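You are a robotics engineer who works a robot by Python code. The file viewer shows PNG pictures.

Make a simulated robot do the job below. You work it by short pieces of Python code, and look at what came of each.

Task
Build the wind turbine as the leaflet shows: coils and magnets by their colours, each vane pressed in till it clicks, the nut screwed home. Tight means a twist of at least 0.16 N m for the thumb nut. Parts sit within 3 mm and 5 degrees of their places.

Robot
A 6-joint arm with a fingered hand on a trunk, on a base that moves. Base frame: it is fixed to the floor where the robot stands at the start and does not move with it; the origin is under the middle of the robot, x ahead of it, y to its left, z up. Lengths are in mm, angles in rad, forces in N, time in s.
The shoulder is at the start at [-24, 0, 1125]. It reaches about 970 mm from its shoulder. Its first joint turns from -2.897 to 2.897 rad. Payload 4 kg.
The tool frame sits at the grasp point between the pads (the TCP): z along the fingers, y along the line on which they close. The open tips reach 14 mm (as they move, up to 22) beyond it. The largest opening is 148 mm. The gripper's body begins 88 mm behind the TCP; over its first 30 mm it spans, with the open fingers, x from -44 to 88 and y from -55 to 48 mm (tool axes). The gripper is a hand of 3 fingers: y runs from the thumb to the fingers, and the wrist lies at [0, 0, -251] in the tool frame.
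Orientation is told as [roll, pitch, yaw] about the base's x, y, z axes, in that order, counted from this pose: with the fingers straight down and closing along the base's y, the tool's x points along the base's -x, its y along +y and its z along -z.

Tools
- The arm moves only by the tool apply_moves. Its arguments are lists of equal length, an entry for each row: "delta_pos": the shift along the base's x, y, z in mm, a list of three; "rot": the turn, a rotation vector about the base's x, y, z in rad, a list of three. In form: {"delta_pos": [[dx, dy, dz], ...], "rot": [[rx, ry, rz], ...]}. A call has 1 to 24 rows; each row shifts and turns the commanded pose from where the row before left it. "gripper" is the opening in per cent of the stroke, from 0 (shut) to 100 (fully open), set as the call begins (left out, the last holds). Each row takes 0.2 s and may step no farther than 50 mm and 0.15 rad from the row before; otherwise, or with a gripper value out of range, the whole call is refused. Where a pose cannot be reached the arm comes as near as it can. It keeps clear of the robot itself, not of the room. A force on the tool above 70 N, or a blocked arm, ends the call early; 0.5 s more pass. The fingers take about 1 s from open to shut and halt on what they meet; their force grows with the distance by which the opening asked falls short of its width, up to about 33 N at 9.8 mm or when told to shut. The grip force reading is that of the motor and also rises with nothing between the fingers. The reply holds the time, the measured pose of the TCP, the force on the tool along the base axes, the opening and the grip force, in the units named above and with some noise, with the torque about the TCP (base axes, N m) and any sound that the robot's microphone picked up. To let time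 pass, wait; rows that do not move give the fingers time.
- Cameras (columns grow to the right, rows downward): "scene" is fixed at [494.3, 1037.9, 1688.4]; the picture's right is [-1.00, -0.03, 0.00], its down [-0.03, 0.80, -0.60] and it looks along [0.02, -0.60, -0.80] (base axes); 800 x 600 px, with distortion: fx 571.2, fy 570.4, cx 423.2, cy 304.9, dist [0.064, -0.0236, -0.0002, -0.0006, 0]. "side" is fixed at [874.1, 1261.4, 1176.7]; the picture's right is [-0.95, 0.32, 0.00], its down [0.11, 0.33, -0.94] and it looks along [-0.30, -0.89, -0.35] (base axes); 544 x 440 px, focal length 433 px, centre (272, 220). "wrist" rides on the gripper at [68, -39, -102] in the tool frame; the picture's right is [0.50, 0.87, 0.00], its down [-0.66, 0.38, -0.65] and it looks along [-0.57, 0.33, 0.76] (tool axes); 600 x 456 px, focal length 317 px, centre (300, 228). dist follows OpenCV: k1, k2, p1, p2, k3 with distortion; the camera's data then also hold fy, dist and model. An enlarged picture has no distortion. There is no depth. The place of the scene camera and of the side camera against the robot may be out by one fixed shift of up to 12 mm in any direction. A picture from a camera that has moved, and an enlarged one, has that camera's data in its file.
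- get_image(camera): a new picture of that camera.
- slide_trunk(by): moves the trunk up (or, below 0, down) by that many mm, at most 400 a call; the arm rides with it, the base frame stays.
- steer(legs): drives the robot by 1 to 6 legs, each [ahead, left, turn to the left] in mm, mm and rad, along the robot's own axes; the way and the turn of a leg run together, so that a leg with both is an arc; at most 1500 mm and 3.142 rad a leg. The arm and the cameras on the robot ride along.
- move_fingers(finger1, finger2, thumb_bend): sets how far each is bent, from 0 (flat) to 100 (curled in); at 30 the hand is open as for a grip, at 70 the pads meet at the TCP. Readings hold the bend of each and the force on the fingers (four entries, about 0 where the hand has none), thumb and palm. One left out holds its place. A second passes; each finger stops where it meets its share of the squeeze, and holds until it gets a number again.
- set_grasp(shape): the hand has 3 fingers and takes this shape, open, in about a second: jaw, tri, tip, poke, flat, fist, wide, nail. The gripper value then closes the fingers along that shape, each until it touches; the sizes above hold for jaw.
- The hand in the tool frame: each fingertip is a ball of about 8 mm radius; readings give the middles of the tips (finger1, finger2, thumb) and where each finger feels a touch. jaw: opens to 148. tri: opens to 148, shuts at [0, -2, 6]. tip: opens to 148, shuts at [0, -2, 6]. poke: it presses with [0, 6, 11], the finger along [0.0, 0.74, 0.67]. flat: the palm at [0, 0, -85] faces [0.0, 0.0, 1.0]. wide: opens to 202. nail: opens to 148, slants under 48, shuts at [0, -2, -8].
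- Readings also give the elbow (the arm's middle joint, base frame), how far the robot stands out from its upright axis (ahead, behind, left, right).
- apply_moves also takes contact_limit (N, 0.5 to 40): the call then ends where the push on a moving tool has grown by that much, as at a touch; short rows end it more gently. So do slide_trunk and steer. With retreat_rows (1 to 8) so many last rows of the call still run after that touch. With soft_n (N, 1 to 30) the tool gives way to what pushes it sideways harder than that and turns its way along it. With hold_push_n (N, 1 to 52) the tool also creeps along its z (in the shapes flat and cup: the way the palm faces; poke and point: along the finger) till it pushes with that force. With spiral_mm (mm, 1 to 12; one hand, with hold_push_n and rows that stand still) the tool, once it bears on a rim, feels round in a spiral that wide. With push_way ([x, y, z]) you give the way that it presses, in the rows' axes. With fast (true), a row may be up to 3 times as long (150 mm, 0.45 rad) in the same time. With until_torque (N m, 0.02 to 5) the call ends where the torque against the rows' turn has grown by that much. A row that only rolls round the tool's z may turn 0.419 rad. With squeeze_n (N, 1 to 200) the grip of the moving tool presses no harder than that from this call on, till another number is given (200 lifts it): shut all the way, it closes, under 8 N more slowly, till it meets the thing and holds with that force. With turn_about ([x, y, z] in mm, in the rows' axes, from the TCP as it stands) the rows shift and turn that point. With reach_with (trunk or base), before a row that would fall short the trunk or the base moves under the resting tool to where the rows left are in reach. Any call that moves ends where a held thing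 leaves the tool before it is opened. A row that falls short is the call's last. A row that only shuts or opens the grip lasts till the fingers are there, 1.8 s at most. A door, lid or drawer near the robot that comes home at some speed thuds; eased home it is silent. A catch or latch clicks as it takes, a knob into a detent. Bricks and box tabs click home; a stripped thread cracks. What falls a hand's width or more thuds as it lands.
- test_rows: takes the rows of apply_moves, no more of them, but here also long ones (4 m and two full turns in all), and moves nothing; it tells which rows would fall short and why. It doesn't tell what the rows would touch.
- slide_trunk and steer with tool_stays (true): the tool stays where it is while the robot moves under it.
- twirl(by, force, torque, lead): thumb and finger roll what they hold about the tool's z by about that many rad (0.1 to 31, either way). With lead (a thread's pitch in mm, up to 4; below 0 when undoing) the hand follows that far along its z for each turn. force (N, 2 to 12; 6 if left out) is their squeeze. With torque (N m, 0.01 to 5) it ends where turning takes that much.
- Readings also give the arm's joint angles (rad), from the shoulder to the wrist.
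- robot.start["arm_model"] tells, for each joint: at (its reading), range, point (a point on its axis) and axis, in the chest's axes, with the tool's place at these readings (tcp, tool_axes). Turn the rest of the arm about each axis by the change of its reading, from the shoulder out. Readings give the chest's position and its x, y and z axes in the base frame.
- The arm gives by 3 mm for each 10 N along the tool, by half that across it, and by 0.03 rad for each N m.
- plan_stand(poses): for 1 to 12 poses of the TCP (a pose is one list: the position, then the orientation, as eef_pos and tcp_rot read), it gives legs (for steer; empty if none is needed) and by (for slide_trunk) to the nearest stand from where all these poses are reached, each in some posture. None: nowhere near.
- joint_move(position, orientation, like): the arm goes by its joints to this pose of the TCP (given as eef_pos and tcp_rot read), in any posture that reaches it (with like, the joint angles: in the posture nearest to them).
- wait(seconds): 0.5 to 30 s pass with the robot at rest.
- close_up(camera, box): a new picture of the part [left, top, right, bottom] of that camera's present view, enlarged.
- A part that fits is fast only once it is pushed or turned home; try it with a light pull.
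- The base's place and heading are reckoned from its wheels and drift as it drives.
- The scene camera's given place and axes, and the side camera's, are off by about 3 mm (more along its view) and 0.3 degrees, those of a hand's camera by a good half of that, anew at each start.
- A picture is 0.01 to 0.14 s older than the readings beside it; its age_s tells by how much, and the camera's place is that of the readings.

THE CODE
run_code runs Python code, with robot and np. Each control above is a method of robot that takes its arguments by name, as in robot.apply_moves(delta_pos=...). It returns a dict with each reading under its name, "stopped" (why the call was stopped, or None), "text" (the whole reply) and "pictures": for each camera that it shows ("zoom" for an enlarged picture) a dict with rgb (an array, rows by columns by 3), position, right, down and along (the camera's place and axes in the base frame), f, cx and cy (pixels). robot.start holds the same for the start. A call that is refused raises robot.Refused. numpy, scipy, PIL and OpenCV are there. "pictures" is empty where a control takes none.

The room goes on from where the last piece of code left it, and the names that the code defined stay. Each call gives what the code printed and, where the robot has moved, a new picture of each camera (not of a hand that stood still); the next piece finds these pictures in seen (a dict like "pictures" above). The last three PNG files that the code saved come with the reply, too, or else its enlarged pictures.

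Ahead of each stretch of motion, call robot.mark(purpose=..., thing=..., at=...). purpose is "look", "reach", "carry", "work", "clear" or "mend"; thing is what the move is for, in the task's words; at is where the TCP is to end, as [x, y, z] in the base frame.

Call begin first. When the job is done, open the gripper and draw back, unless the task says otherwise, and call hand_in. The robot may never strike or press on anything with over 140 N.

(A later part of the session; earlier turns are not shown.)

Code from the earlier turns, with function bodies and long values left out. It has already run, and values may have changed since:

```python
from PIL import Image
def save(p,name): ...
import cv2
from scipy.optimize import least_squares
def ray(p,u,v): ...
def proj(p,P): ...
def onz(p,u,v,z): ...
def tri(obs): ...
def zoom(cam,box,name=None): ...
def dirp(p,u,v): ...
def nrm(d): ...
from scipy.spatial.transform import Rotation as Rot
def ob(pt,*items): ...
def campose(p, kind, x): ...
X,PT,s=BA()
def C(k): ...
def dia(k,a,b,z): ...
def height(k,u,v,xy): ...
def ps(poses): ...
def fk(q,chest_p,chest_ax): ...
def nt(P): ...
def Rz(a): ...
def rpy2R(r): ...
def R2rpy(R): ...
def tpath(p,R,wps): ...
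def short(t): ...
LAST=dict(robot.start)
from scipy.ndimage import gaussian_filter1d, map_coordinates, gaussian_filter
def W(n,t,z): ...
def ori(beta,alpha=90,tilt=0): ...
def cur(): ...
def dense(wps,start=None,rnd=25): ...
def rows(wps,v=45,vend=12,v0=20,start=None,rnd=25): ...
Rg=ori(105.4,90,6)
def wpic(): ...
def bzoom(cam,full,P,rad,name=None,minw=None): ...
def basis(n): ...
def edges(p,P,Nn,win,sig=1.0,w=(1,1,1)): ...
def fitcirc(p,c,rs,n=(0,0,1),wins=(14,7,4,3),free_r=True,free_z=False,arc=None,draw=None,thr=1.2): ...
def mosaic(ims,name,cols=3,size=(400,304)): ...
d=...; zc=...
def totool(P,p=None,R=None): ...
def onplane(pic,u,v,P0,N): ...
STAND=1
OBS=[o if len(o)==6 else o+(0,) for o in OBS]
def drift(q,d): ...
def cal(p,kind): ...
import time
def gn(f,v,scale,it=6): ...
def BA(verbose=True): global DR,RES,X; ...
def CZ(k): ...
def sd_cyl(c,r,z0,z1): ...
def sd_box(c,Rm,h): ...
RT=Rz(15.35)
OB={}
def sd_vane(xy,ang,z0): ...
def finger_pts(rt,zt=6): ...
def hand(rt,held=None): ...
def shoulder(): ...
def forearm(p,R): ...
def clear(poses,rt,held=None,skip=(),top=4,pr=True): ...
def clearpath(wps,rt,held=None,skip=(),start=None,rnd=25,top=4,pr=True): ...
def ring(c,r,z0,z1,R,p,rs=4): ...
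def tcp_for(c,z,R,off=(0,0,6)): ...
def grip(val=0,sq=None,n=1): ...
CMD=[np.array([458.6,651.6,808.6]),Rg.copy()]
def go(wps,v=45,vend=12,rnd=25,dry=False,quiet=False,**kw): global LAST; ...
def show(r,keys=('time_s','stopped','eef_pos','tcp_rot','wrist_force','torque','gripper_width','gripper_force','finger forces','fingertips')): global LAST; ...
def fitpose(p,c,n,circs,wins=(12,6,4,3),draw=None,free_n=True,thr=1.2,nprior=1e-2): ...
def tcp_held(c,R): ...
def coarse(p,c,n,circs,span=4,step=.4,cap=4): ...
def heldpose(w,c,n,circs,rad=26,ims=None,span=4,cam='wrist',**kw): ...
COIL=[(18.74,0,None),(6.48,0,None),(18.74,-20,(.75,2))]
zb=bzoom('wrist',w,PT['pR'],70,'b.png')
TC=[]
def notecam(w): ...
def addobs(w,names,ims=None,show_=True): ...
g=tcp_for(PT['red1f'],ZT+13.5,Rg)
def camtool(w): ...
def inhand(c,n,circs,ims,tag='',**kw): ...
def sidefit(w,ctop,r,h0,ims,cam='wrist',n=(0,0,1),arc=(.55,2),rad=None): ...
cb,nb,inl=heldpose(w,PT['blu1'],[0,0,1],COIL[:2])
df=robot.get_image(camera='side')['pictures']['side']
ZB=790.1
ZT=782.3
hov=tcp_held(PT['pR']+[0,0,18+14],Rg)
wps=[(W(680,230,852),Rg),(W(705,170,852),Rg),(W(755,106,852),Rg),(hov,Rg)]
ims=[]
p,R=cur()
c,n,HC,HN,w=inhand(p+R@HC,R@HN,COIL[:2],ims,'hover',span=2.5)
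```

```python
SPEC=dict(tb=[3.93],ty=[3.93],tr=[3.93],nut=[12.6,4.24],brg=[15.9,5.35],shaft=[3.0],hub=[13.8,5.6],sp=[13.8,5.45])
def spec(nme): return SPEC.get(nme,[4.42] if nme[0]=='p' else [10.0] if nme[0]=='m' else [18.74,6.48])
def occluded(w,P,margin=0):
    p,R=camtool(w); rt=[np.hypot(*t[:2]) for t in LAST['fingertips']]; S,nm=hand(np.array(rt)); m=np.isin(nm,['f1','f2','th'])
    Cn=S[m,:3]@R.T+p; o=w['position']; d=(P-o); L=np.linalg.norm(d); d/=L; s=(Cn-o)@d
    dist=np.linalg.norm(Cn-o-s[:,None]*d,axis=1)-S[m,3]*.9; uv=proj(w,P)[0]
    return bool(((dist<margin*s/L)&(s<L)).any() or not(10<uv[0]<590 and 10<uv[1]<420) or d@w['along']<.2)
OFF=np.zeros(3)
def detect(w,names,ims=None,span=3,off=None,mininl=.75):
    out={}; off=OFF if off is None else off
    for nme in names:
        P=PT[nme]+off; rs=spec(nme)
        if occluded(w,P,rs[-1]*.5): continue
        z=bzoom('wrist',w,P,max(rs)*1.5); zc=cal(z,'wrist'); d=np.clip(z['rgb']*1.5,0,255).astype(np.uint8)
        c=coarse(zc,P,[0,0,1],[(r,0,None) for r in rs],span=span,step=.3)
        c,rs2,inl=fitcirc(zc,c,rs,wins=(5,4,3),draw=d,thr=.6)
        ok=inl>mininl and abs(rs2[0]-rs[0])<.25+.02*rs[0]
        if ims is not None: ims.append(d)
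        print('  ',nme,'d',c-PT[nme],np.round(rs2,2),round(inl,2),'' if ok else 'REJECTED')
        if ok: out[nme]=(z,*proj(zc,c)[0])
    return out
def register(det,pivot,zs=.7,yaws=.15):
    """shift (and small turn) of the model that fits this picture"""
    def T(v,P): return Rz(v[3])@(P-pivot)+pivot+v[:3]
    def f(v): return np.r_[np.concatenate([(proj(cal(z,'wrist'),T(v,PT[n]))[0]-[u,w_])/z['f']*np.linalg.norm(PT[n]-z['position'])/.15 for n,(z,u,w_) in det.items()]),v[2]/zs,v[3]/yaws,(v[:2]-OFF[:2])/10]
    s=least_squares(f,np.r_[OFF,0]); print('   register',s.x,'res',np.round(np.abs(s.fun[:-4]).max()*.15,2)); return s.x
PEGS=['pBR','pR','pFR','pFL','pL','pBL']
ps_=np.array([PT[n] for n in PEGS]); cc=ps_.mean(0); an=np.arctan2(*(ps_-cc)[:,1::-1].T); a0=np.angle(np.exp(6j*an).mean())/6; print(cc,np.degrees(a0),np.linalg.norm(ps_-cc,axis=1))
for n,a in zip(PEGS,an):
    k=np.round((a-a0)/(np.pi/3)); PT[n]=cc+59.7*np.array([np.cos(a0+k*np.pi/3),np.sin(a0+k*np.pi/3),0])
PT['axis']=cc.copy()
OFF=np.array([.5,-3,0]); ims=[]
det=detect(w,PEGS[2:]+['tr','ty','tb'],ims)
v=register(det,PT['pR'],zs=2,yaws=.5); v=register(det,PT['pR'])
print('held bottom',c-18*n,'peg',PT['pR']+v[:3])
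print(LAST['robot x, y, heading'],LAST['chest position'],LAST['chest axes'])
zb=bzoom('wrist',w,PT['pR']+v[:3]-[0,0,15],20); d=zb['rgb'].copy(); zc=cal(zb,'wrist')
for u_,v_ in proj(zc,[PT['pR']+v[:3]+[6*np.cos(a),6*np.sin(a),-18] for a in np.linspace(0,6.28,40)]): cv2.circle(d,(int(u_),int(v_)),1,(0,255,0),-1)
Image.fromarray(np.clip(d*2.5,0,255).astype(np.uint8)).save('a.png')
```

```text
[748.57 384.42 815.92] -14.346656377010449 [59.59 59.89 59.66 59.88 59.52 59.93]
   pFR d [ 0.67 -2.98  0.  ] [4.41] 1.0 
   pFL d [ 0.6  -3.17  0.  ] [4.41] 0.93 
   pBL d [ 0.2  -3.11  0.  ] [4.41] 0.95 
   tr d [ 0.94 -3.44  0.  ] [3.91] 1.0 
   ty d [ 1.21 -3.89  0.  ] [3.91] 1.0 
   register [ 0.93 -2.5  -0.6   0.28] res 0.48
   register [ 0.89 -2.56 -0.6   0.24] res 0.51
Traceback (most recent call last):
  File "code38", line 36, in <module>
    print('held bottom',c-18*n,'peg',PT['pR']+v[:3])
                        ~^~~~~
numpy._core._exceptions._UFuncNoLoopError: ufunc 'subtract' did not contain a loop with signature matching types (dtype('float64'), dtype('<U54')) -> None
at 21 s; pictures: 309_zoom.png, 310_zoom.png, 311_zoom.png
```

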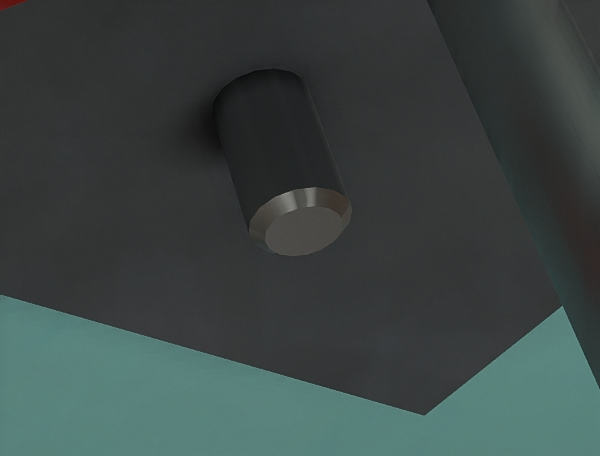

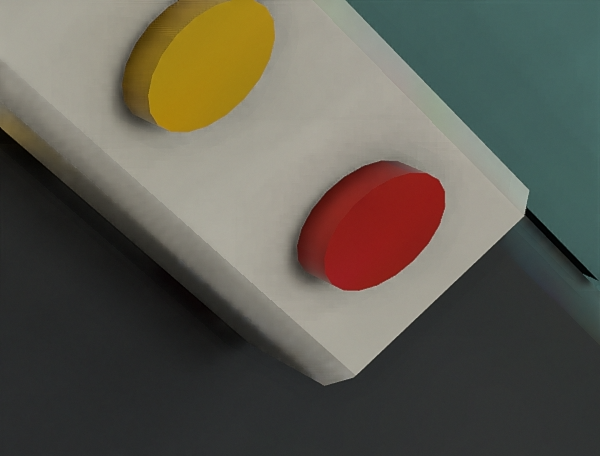

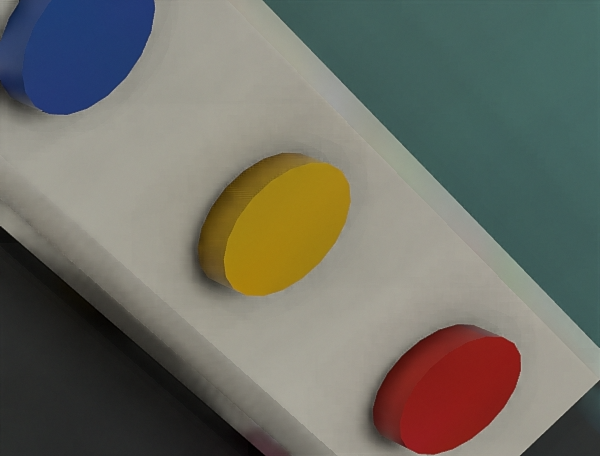

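```python
p,R=camtool(w); hc=p+R@HC; hn=R@HN
dp_={k:det[k] for k in det if k[0]=='p'}
v=register(dp_,PT['pR'],zs=2,yaws=.5); v=register(dp_,PT['pR'])
print('held bottom',hc-18*hn,'peg',PT['pR']+v[:3])
print(LAST['robot x, y, heading'],LAST['chest position'],LAST['chest axes'])
def overlay(zc,d,c,r,col=(0,255,0),k=48,n=(0,0,1)):
    a,b,_=basis(n)
    for u_,v_ in proj(zc,[c+r*np.cos(t)*a+r*np.sin(t)*b for t in np.linspace(0,2*np.pi,k,endpoint=False)]): cv2.circle(d,(int(round(u_-.5)),int(round(v_-.5))),1,col,-1)
ims=[]
for k in ('pR','pFR'):
    zb=bzoom('wrist',w,PT[k]+v[:3]-[0,0,15],16); d=np.clip(zb['rgb']*4.,0,255).astype(np.uint8); zc=cal(zb,'wrist')
    overlay(zc,d,PT[k]+v[:3]-[0,0,18],6); ims.append(d)
mosaic(ims,'a.png',2,(600,456))
```

```text
register [ 0.66 -2.59 -0.44  0.11] res 0.02
   register [ 0.64 -2.62 -0.41  0.09] res 0.04
held bottom [765.57 325.7  830.05] peg [765.32 324.31 815.51]
[160.1, 355.9, 0.279] [107.6, 337.3, 1130.4] [[0.9528, 0.2731, -0.1324], [-0.2756, 0.9613, 0.0], [0.1273, 0.0365, 0.9912]]
at 21 s; pictures: a.png
```

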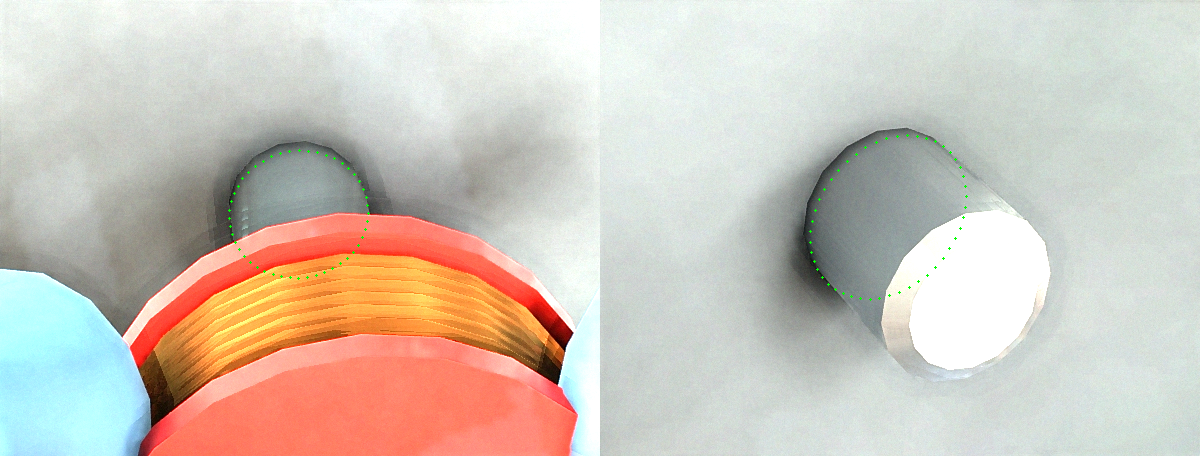

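```python
OFF=v[:3].copy(); ZP=795.9
d=PT['pR']+OFF-(hc-18*hn); print(d)
base=CMD[0]+[d[0],d[1],0]
z0=cur()[0][2]
r=go([(base+[0,0,d[2]+5],Rg),(base+[0,0,d[2]-20.5],Rg)],v=6,vend=3,rnd=0,contact_limit=5)
ims=[]; p,R=cur(); hc,hn,HC,HN,w=inhand(p+R@HC,R@HN,COIL[:2],ims,'down',span=2.5)
mosaic(ims,'a.png',1,(600,456))
```

```text
[ -0.25  -1.39 -14.54]
time_s=23.2 | stopped=None | eef_pos=[768.0, 325.4, 813.4] | tcp_rot=[0.102, 0.004, 0.271] | wrist_force=[-0.2, -2.5, 0.6] | torque=[-0.08, 0.01, 0.03] | gripper_width=32.6 | gripper_force=13.9 | finger forces=[13.4, 12.8, 0.0, 0.0, 14.2, 0.0] | fingertips=[[21.2, 14.2, 5.7], [-19.4, 11.0, 5.0], [-0.3, -22.2, 4.6]]
   >> ['touch: [[18.2, 11.7, 5.5], [-14.3, 10.9, 4.7], [0.2, -17.5, 6.5]]']
   err [2.32 0.61 0.24] [-0.21  0.18  0.13]
down [765.48 325.14 814.84] tilt [ 0.01 -0.09] 0.88 tool [ 1.72  0.77 -0.48] [0.23 5.74]
at 23 s; pictures: scene, wrist, side, a.png
```

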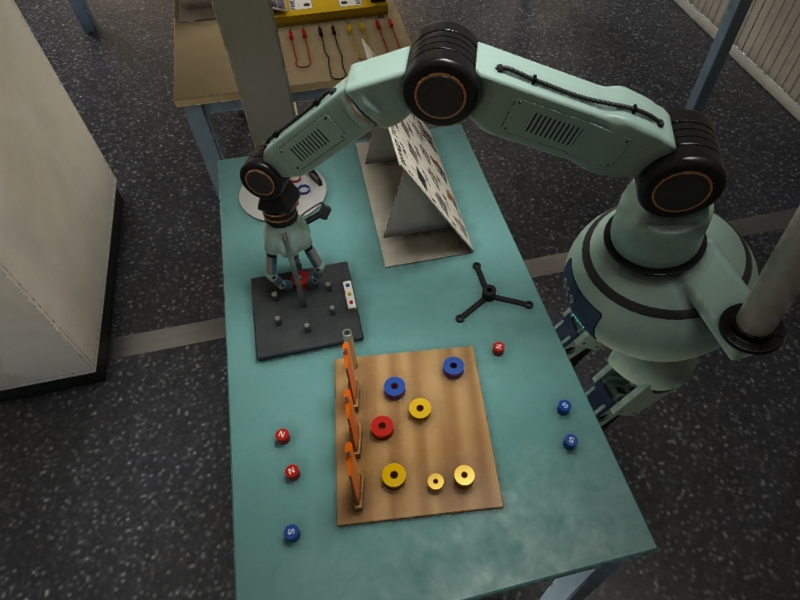

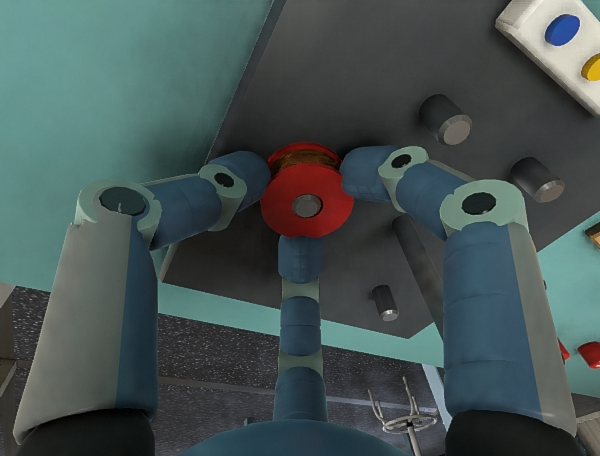

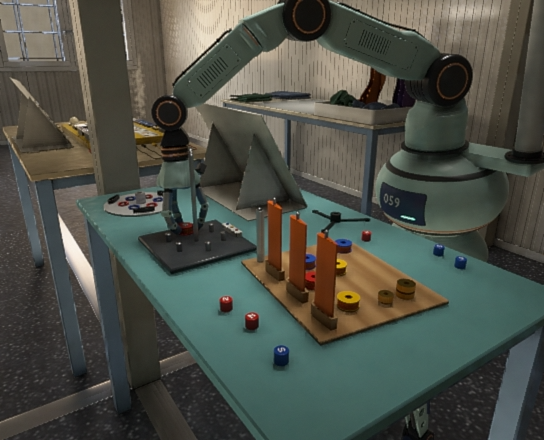

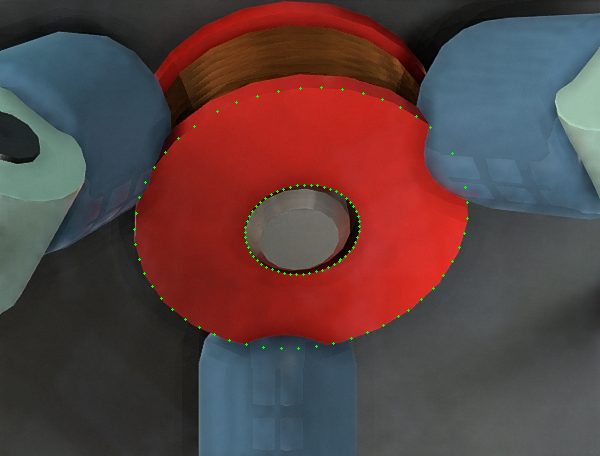

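```python
OB['base']=sd_box(np.r_[PT['shaft'][:2],ZP-7],RT,[99,99,7])
OB['red1']=sd_cyl(PT['pR'],19,ZP,ZP+18)
for k in ['red2','yel1','yel2','blu1','blu2']: OB[k]=sd_cyl(PT[k],19,ZB,ZB+18)
for tilt in (7,8):
  for beta in (4,6,8,10,12):
    Rp=ori(beta,90,tilt); print(tilt,beta,end=' '); clear([(tcp_for(PT['red2'],ZB+12.5,Rp)-Rp[:,2]*dz,Rp) for dz in (0,15,30,60,90)],32,skip=['red2','board','table'],top=3)
R2=ori(8,90,8); g2=tcp_for(PT['red2'],ZB+12.5,R2); pre=g2-R2[:,2]*35
wps=[(CMD[0]+[0,0,38],Rg),(W(755,106,855),Rg),(W(700,180,865),Rg),(W(650,300,880),ori(60,90,7)),(W(655,455,875),R2),(pre,R2)]
clearpath(wps,32,skip=['board','table','base','red1'],start=tuple(CMD),rnd=30)
```

```text
7 4 clear [('v2', (0.3, 'body', [723, 462, 809])), ('v1', (6.3, 'body', [723, 462, 809])), ('v2h', (7.5, 'f1', [723, 462, 809]))] reach 492 506
7 6 clear [('v2', (1.6, 'body', [723, 462, 809])), ('v1', (5.0, 'body', [723, 462, 809])), ('v2h', (8.5, 'f1', [723, 462, 809]))] reach 491 505
7 8 clear [('v2', (3.0, 'body', [723, 462, 809])), ('v1', (3.8, 'f2', [723, 462, 809])), ('yel1', (7.6, 'th', [723, 462, 809]))] reach 491 505
7 10 clear [('v1', (2.0, 'f2', [723, 462, 809])), ('v2', (2.7, 'body', [723, 462, 809])), ('yel1', (6.7, 'th', [723, 462, 809]))] reach 490 504
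7 12 clear [('v1', (0.2, 'f2', [723, 462, 809])), ('v2', (2.4, 'body', [723, 462, 809])), ('yel1', (5.8, 'th', [723, 462, 809]))] reach 489 504
8 4 clear [('v2', (2.0, 'body', [723, 462, 809])), ('v2h', (7.7, 'f1', [723, 462, 809])), ('v1', (8.1, 'body', [723, 462, 809]))] reach 487 502
8 6 clear [('v2', (3.3, 'body', [723, 462, 809])), ('v1', (6.6, 'f2', [723, 462, 809])), ('yel1', (8.1, 'th', [723, 462, 809]))] reach 486 501
8 8 clear [('v1', (4.7, 'f2', [723, 462, 809])), ('v2', (4.7, 'body', [723, 462, 809])), ('yel1', (7.0, 'th', [723, 462, 809]))] reach 485 501
8 10 clear [('v1', (2.9, 'f2', [723, 462, 809])), ('v2', (4.5, 'body', [723, 462, 809])), ('yel1', (6.1, 'th', [723, 462, 809]))] reach 485 500
8 12 clear [('v1', (1.2, 'f2', [723, 462, 809])), ('v2', (4.2, 'body', [723, 462, 809])), ('yel1', (5.2, 'th', [723, 462, 809]))] reach 484 500
clear [('pBR', (8.3, 'f2', [824, 111, 813])), ('pFR', (8.5, 'f1', [824, 111, 813])), ('v1', (9.6, 'f2', [719, 462, 843])), ('v2', (11.4, 'f1', [719, 462, 843]))] reach 402 641
at 23 s; pictures: none, as the robot has not moved
```

```python
OBS=[o for o in OBS if not(o[1]=='wrist' and o[5]==1)]
for k,(z,u,v_) in det.items(): OBS.append((k,'wrist',z,u,v_,1))
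def regular():
    ps_=np.array([PT[n] for n in PEGS]); cc=ps_.mean(0); an=np.arctan2(*(ps_-cc)[:,1::-1].T); a0=np.angle(np.exp(6j*an).mean())/6
    for n,a in zip(PEGS,an):
        k=np.round((a-a0)/(np.pi/3)); PT[n]=cc+59.7*np.array([np.cos(a0+k*np.pi/3),np.sin(a0+k*np.pi/3),0])
    PT['axis']=cc.copy()
BA(); regular(); OFF=np.zeros(3)
for k in ['red2','pR','pL','shaft','axis','v2']: print(k,PT[k],nt(PT[k]))
def settle():
    w=wpic()
    for i in range(6):
        time.sleep(.15); w2=wpic(); d=np.linalg.norm(w2['position']-w['position']); w=w2
        if d<.06: break
    if i>0: print('   settled after',i)
    return w
PLACED={}
def rebuild():
    OB['base']=sd_box(np.r_[PT['axis'][:2],ZP-7],RT,[99,99,7]); OB['block']=sd_box(np.r_[PT['ty'][:2],803],RT,[8.5,36,8.5]); OB['shaft']=sd_cyl(PT['axis'],5,790,1003)
    for n in PEGS: OB[n]=sd_cyl(PT[n],6,790,816)
    for n in ['red1','red2','yel1','yel2','blu1','blu2']:
        OB[n]=sd_cyl(PT[PLACED[n]],19,ZP,ZP+18) if n in PLACED else sd_cyl(PT[n],19,ZB,ZB+18)
    for n in ['v1','v2','v3']:
        OB[n]=sd_vane(PT[n],98.1,ZB); OB[n+'h']=sd_box(np.r_[PT[n][:2],ZB+9]+3*Rz(98.1)[:,0],Rz(98.1),[30,10,9])
    for n in ['mN1','mN2','mN3','mS1','mS2','mS3']: OB[n]=sd_cyl(PT[n],11,ZT,ZT+20)
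    OB['brg']=sd_cyl(PT['brg'],16,ZB,ZB+24); OB['nut']=sd_cyl(PT['nut'],13,ZB,ZB+16); OB['tube']=sd_cyl(PT['tube'],8,ZB,901)
PLACED['red1']='pR'; rebuild()
robot.mark(purpose='clear',thing='red coil',at=(CMD[0]+[0,0,38]).tolist())
r=grip(33)
EOFF=camtool(wpic())[0]-CMD[0]; print('hand offset',EOFF)
R2=ori(7.5,90,8); g2=tcp_for(PT['red2'],ZB+12.5,R2)-EOFF; pre=g2-R2[:,2]*35
robot.mark(purpose='reach',thing='red coil',at=g2.tolist())
wps=[(CMD[0]+[0,0,38],Rg),(W(755,106,855),Rg),(W(700,180,865),Rg),(W(650,300,880),ori(60,90,7)),(W(655,455,875),R2),(pre,R2)]
r=go(wps,rnd=30,vend=6)
w0=wpic(); w=settle(); notecam(w); print(w['position']-w0['position'],'hand offset',camtool(w)[0]-CMD[0])
ims=[]; det=detect(w,['red2','yel1','yel2','blu1','blu2','nut','brg'],ims)
hc,hn,inl=heldpose(w,PT['red2'],[0,0,1],COIL[:2],ims=ims,free_n=False); print(hc,hc-PT['red2'],inl)
mosaic(ims,'a.png',3)
```

```text
cost 28.0 wrist [-0.09 -0.05  0.12] [ 0.16 -0.02  0.04] drift [[-1.52 -1.05  0.2 ]] per-pic [0.   0.02 0.02 0.01 0.   0.  ]
red2 [576.17 634.76 807.51] [723.65 459.59 807.51]
pR [765.31 324.69 815.07] [823.96 110.52 815.07]
pL [732.96 439.63 815.07] [823.19 229.92 815.07]
shaft [ 749.73  381.41 1001.91] [ 823.95  169.34 1001.91]
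axis [749.14 382.16 815.07] [823.58 170.22 815.07]
v2 [618.55 654.3  940.78] [769.69 467.22 940.78]
time_s=24.2 | stopped=None | eef_pos=[767.7, 324.9, 812.5] | tcp_rot=[0.104, 0.004, 0.271] | wrist_force=[0.7, 0.3, 0.3] | torque=[-0.03, 0.0, 0.01] | gripper_width=49.2 | gripper_force=0.0 | finger forces=[0.1, 0.1, 0.1, 0.1, 0.0, 0.0] | fingertips=[[29.2, 16.7, 6.0], [-27.5, 16.2, 6.6], [0.2, -32.9, 6.8]]
   >> ['mean force: [0.02, -1.32, 0.68]']
hand offset [ 0.48  1.07 -1.39]
time_s=29.0 | stopped=None | eef_pos=[572.3, 632.9, 845.2] | tcp_rot=[0.139, 0.004, -1.44] | wrist_force=[-0.4, -0.2, 0.6] | torque=[0.0, 0.0, 0.05] | gripper_width=48.6 | gripper_force=0.1 | finger forces=[0.1, 0.1, 0.0, 0.0, 0.0, 0.1] | fingertips=[[28.0, 16.2, 6.8], [-27.5, 16.2, 6.6], [0.2, -32.9, 6.8]]
   err [ 2.26 -0.04  0.61] [ 0.22  0.07 -0.01]
[0. 0. 0.] hand offset [3.75 0.01 0.52]
   red2 d [-0.28  0.23  0.  ] [18.9   6.55] 0.96 
   yel1 d [-0.46  0.25  0.  ] [18.9   6.53] 0.81 
   blu2 d [-0.43  0.11  0.  ] [18.86  6.52] 0.9 
[575.35 635.47 808.65] [-0.82  0.71  1.13] 0.97
at 29 s; pictures: scene, wrist, side, a.png
```

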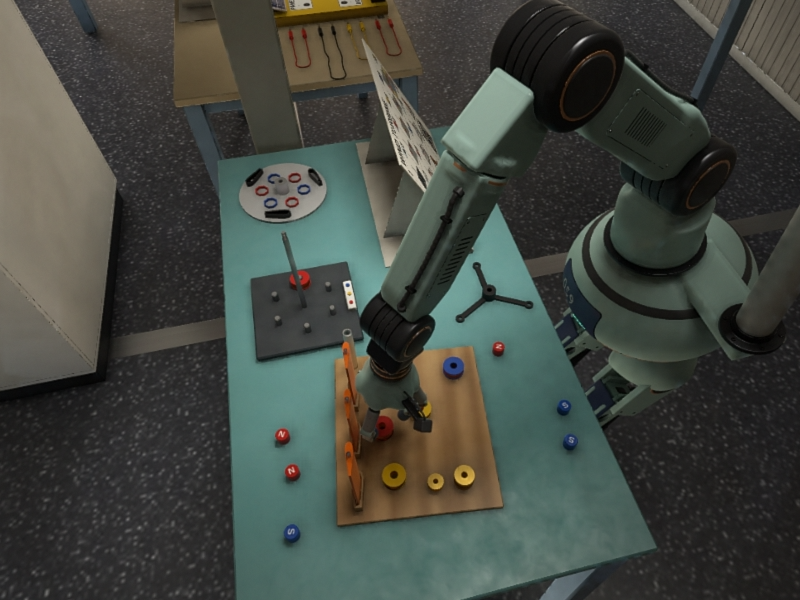

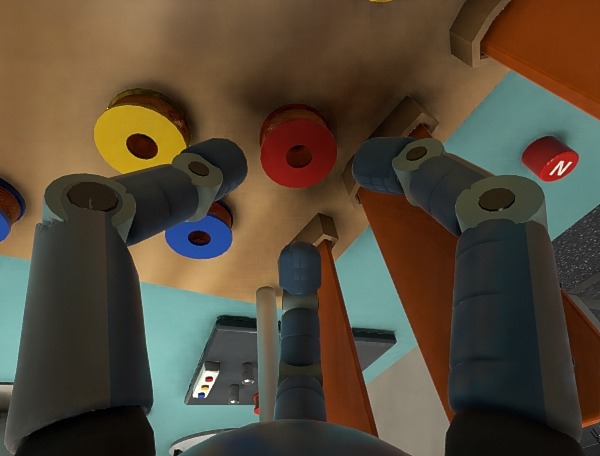

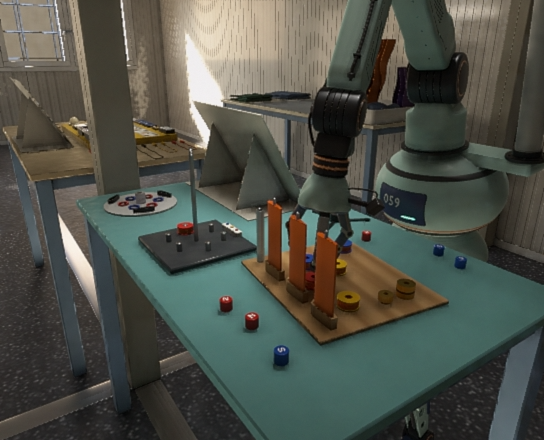

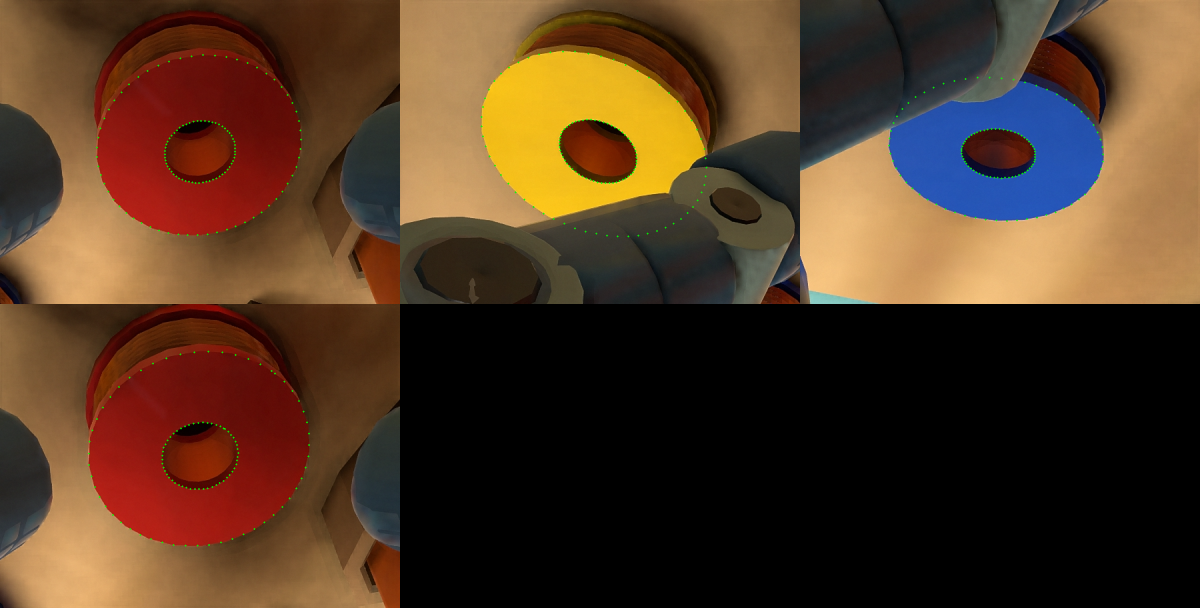

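```python
print(np.array([a for a,b in TC]))
def addpic(det):
    for k,(z,u,v_) in det.items(): OBS.append((k,'wrist',z,u,v_,STAND))
addpic(det)
TOFF=np.array([-.5,-.8,6.])
def descend_to(point,w,off=TOFF,v=14,lim=4,**kw):
    p,R=camtool(w); d=np.array(point)-(p+R@off); tgt=CMD[0]+d; a=-CMD[1][:,2]; L=-(d@a)
    return go([(tgt+a*L*.55,CMD[1]),(tgt,CMD[1])],v=v,vend=4,rnd=8,**kw)
def close_on(sq,val=0):
    r=robot.apply_moves(delta_pos=[[0,0,0]],rot=[[0,0,0]],gripper=val,squeeze_n=sq)
    for i in range(3):
        if min(r['finger forces'][k] for k in (0,1,4))>sq*.45: break
        r=robot.apply_moves(delta_pos=[[0,0,0]],rot=[[0,0,0]])
    return show(r)
r=descend_to(hc-[0,0,18-12.3],w)
ims=[]; hc,hn,HC,HN,w=inhand(hc,[0,0,1],COIL[:2],ims,'before',span=2.5)
r=close_on(12)
hc,hn,HC,HN,w=inhand(hc,[0,0,1],COIL[:2],ims,'gripped',span=2.5)
mosaic(ims,'a.png',2,(600,456))
```

```text
[[  65.64  -39.83 -101.87]
 [  65.57  -40.07 -102.64]
 [  68.68  -40.27 -103.26]
 [  68.78  -40.24 -103.26]
 [  65.67  -39.87 -103.03]
 [  65.74  -39.44 -103.09]
 [  67.59  -40.33 -104.14]
 [  67.71  -40.24 -104.07]
 [  66.58  -38.42 -102.95]]
time_s=30.1 | stopped=None | eef_pos=[573.0, 635.7, 808.4] | tcp_rot=[0.139, 0.004, -1.44] | wrist_force=[-0.3, 0.2, -0.2] | torque=[0.03, -0.02, -0.01] | gripper_width=48.6 | gripper_force=0.0 | finger forces=[0.0, 0.0, 0.1, 0.0, 0.2, 0.0] | fingertips=[[28.0, 16.2, 6.8], [-27.5, 16.2, 6.6], [0.1, -31.9, 6.0]]
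   err [ 1.49 -0.22 -0.09] [ 0.22  0.07 -0.01]
before [575.31 635.87 808.11] tilt [-0.05  0.07] 0.92 tool [-0.32  0.51 -0.26] [0.29 7.89]
time_s=31.5 | stopped=None | eef_pos=[573.1, 635.6, 808.0] | tcp_rot=[0.139, 0.004, -1.44] | wrist_force=[-0.8, 1.2, -0.2] | torque=[-0.01, -0.01, 0.04] | gripper_width=32.9 | gripper_force=8.3 | finger forces=[8.4, 8.1, 0.0, 0.1, 7.9, 0.1] | fingertips=[[19.4, 12.6, 6.4], [-23.1, 11.7, 5.2], [-0.2, -23.8, 5.3]]
   >> ['mean force: [-0.22, 0.24, 0.19]', 'touch: [[14.9, 9.8, 6.2], [-16.9, 10.4, 5.5], [-0.3, -18.4, 6.0]]']
gripped [575.23 633.93 808.29] tilt [-0.8  -0.53] 0.94 tool [-2.07  0.32 -0.87] [-0.2   7.14]
at 32 s; pictures: scene, wrist, side, a.png
```

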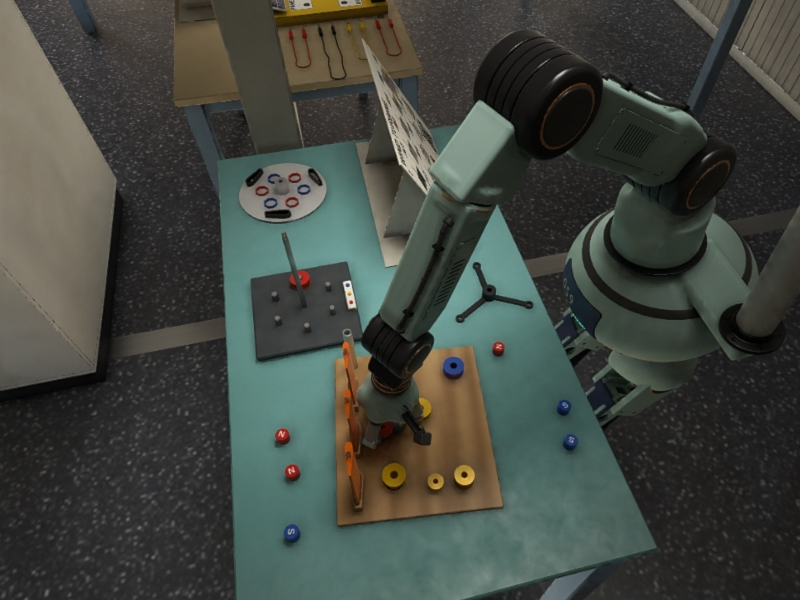

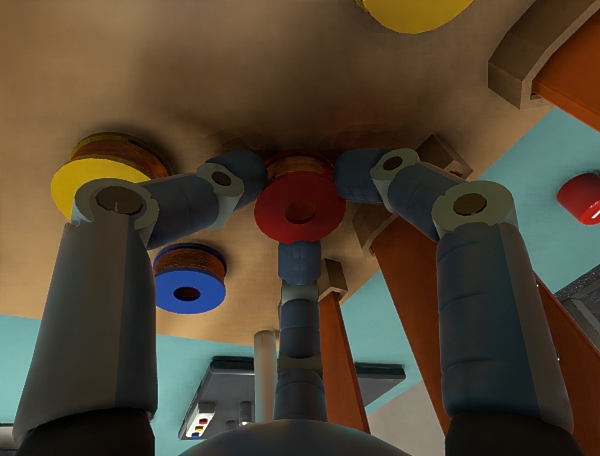

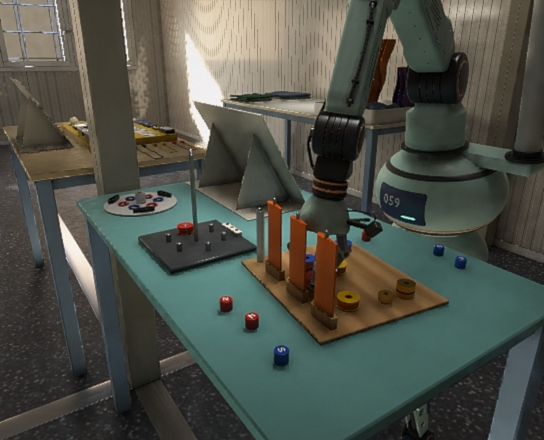

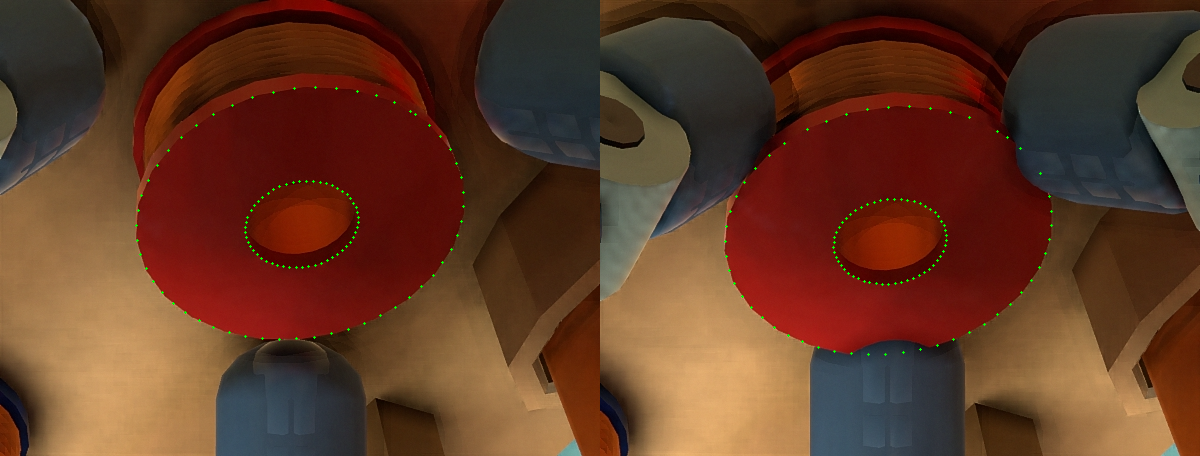

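```python
def held_pts(r,h,c=None,n=None):
    c=HC if c is None else c; n=HN if n is None else n; a,b,n=basis(n); out=[]; rs=min(4,r)
    for s in np.linspace(rs,h-rs,max(2,int(h/10))):
        for t in np.linspace(0,2*np.pi,max(6,int(r/1.5)),endpoint=False): out.append([*(c-n*s+(r-rs)*(np.cos(t)*a+np.sin(t)*b)),rs])
    return out
EOFF=camtool(w)[0]-CMD[0]; print(EOFF)
def shifted(wps): return [(np.array(q)-EOFF,Q) for q,Q in wps]
R3=ori(285.4,90,7.3); hov=tcp_held(PT['pL']+[0,0,18+12],R3)
p,R=camtool(w)
wps=[(p-R[:,2]*40,R2),(W(675,445,858),R2),(W(660,300,862),ori(330,90,8)),(W(715,215,860),R3),(W(775,215,856),R3),(hov,R3)]
clearpath(wps,23,held=held_pts(19,18),skip=['board','table','red2'],start=(p,R),rnd=25,top=6)
go(shifted(wps),dry=True)
```

```text
[ 3.26  0.04 -1.09]
clear [('v2', (4.9, 'body', [723, 461, 807])), ('shaft', (5.0, 'f1', [772, 216, 856])), ('v1', (6.2, 'f2', [723, 461, 807])), ('yel1', (11.5, 'th', [723, 461, 807])), ('pL', (12.9, 'held', [822, 229, 845])), ('v2h', (13.1, 'f1', [723, 461, 807]))] reach 415 605
18 rows: every row is in reach
at 32 s; pictures: scene, wrist, side
```

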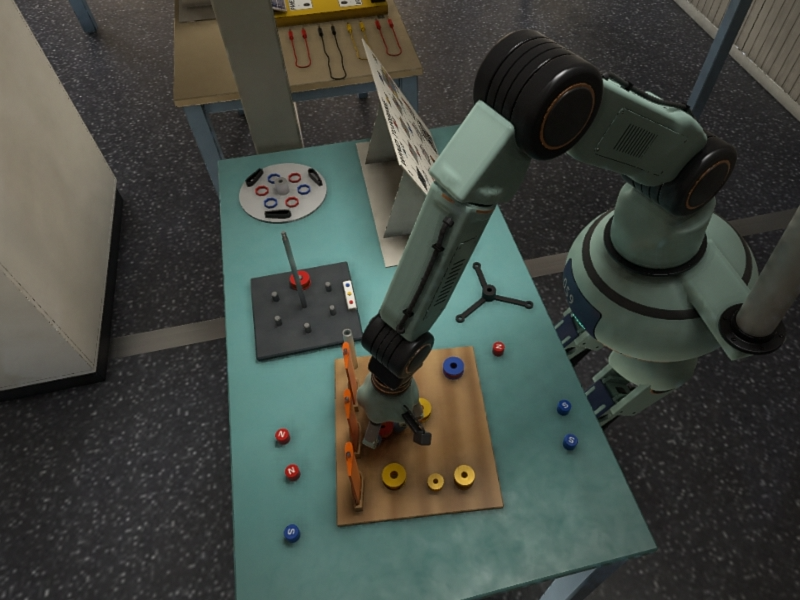

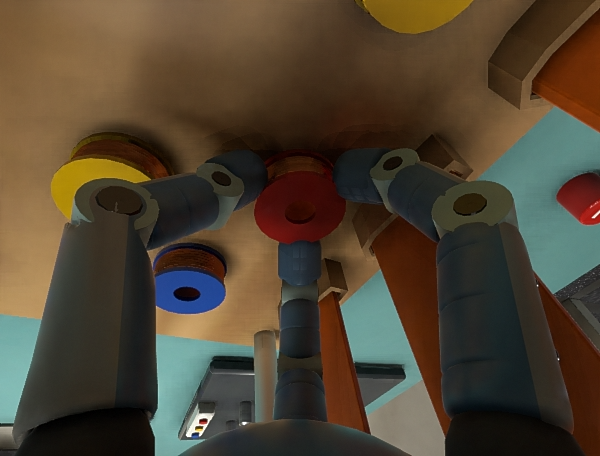

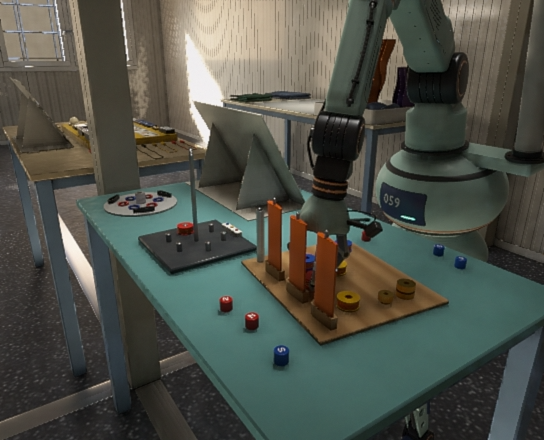

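```python
wps=[(p-R[:,2]*40,R2),(W(675,445,862),R2),(W(660,310,875),ori(330,90,8)),(W(705,228,880),R3),(W(775,228,878),R3),(hov+[0,0,8],R3),(hov,R3)]
b=clearpath(wps,23,held=held_pts(19,18),skip=['board','table','red2'],start=(p,R),rnd=25,top=6)
def hover_measure(peg,circs=None,h=18,names=None):
    global HC,HN,w,hc,hn,EOFF
    ims=[]; settle(); p,R=camtool(wpic()); hc,hn,HC,HN,w=inhand(p+R@HC,R@HN,circs or COIL[:2],ims,'held',span=2.5)
    EOFF=camtool(w)[0]-CMD[0]
    det=detect(w,[k for k in (names or PEGS) if k!=peg],ims); v=register(det,PT[peg]); addpic(det)
    d=PT[peg]+v[:3]-(hc-h*hn); print('to go',d,'EOFF',EOFF); mosaic(ims,'a.png',3); return d
if min(x[1][0] for x in b if x[0] not in('v1','v2'))>8:
    robot.mark(purpose='carry',thing='red coil',at=(hov-[0,0,32]).tolist())
    r=go(shifted(wps),v=34,rnd=25,vend=6)
    if not r['stopped']: d=hover_measure('pL')
```

```text
clear [('v2', (4.9, 'body', [723, 461, 807])), ('v1', (6.2, 'f2', [723, 461, 807])), ('yel1', (11.5, 'th', [723, 461, 807])), ('v2h', (13.1, 'f1', [723, 461, 807])), ('pL', (13.5, 'held', [825, 230, 844])), ('tube', (15.3, 'th', [755, 228, 878]))] reach 415 605
time_s=36.6 | stopped=None | eef_pos=[732.8, 441.2, 843.9] | tcp_rot=[0.129, -0.001, -2.869] | wrist_force=[-0.3, -0.1, -0.4] | torque=[0.0, -0.02, -0.02] | gripper_width=32.8 | gripper_force=12.6 | finger forces=[12.4, 12.1, 0.0, 0.1, 8.3, 0.1] | fingertips=[[19.4, 12.6, 6.4], [-20.4, 12.8, 5.1], [-0.3, -22.4, 5.1]]
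   >> ['touch: [[15.8, 10.9, 6.2], [-16.2, 10.2, 5.5], [-0.3, -16.6, 6.0]]']
   err [ 1.16  0.86 -1.36] [-0.1   0.03  0.22]
held [733.21 437.36 845.02] tilt [0.04 3.38] 0.93 tool [-1.6   1.44 -0.75] [0.81 4.18]
   pBR d [-0.43  0.78  0.  ] [4.41] 0.99 
   pFR d [-0.16  0.63  0.  ] [4.42] 0.91 
   pBL d [-0.47  0.59  0.  ] [4.41] 0.99 
   register [-0.47  0.34 -0.28  0.07] res 0.04
to go [ -0.7    3.67 -12.25] EOFF [ 2.74 -1.26 -1.19]
at 37 s; pictures: scene, wrist, side, a.png
```

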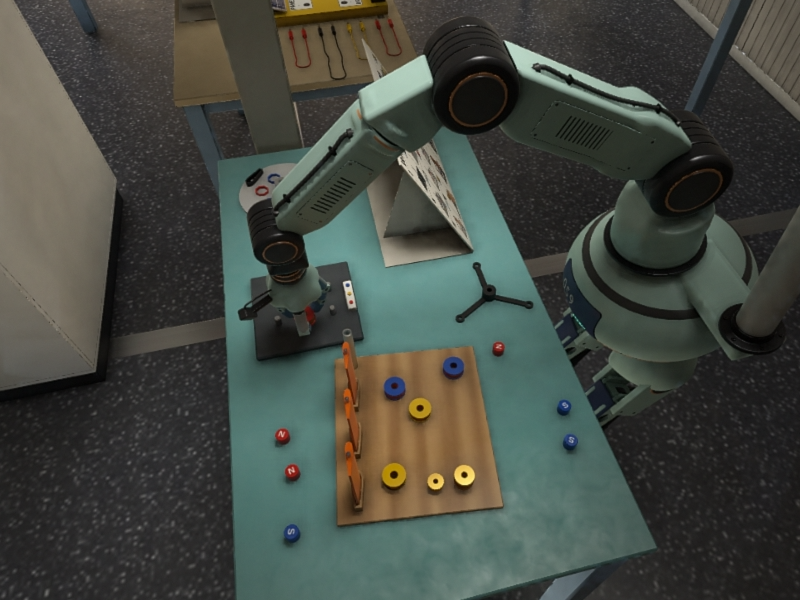

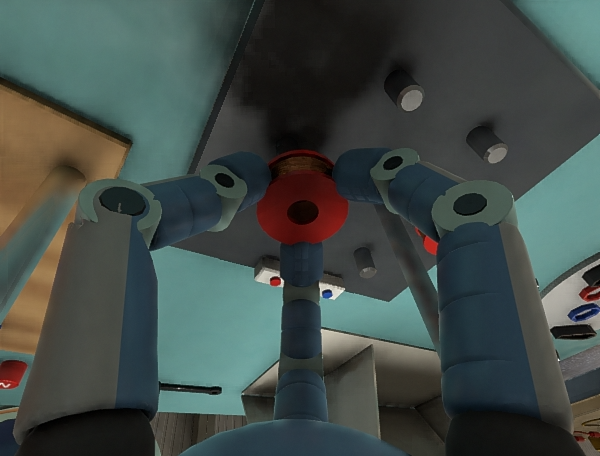

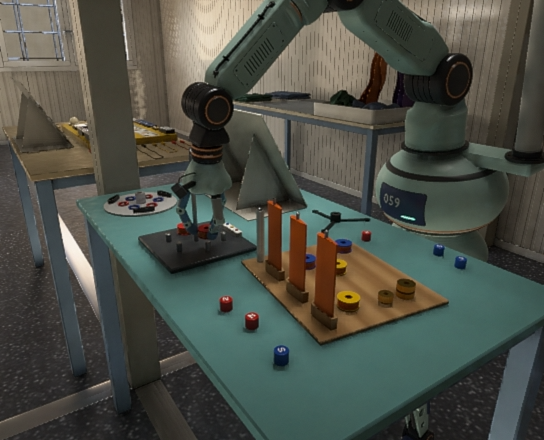

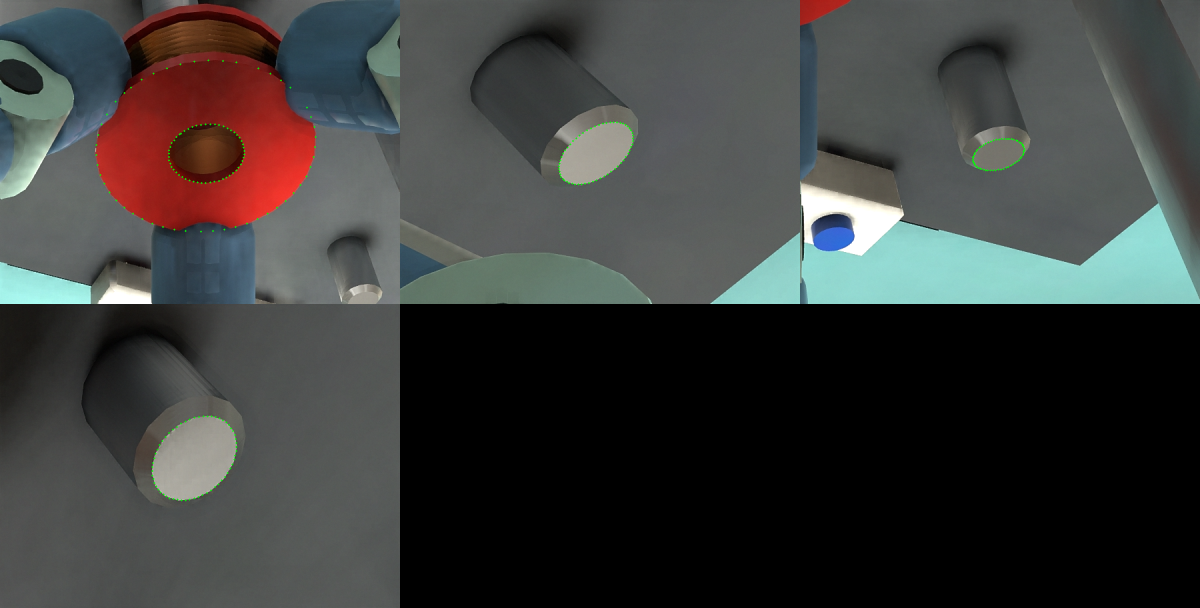

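```python
def align_pose(d,h,frac=1.0):
    """commanded pose that puts the held part upright with its bottom centre shifted by d"""
    p,R=camtool(w); ax=np.cross(hn,[0,0,1.]); Rr=Rot.from_rotvec(ax/np.linalg.norm(ax)*np.arcsin(np.linalg.norm(ax))*frac).as_matrix()
    b=hc-h*hn; p2=b+d+Rr@(p-b); return CMD[0]+(p2-p),Rr@CMD[1]
def insert(d,depth,h=18,lim=5,pre=4,v=6,rt=23):
    q,Q=align_pose(d,h)
    clear([(q+EOFF-[0,0,depth-1],Q)],rt,skip=['base','table']+[k for k in OB if k in CUR],top=3)
    r=go([(q+[0,0,pre],Q),(q-[0,0,depth],Q)],v=v,vend=3,rnd=0,contact_limit=lim); return r
CUR=['pL','red2']
r=insert(d,21.5)
ims=[]; p,R=camtool(wpic()); hc,hn,HC,HN,w=inhand(p+R@HC,R@HN,COIL[:2],ims,'down',span=2.5)
mosaic(ims,'a.png',1,(600,456))
```

```text
clear [('pBL', (12.1, 'f1', [824, 232, 811])), ('pFL', (12.8, 'f2', [824, 232, 811])), ('shaft', (14.9, 'body', [824, 232, 811]))] reach 603 603
time_s=39.1 | stopped=stopped in row 8: the force on the tool changed by as much as was asked; the commanded pose now lies on the row's line, as far along as the tool got | eef_pos=[731.9, 442.5, 812.8] | tcp_rot=[0.078, 0.014, -2.878] | wrist_force=[-0.8, 1.4, 1.9] | torque=[0.01, 0.02, 0.02] | gripper_width=32.7 | gripper_force=12.4 | finger forces=[12.1, 12.6, 0.0, 0.0, 8.0, 0.0] | fingertips=[[19.4, 12.6, 6.4], [-21.2, 13.0, 4.7], [-0.3, -22.4, 5.1]]
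   >> ['touch: [[15.3, 11.1, 6.7], [-17.2, 11.2, 4.3], [0.1, -16.3, 6.7]]', "stopped in row 8: the force on the tool changed by as much as was asked; the commanded pose now lies on the row's line, as far along as the tool got"]
   err [0. 0. 0.] [0. 0. 0.]
down [733.13 439.65 814.67] tilt [-0.14 -0.01] 0.78 tool [-1.39  1.72 -1.1 ] [0.68 4.35]
at 39 s; pictures: scene, wrist, side, a.png
```

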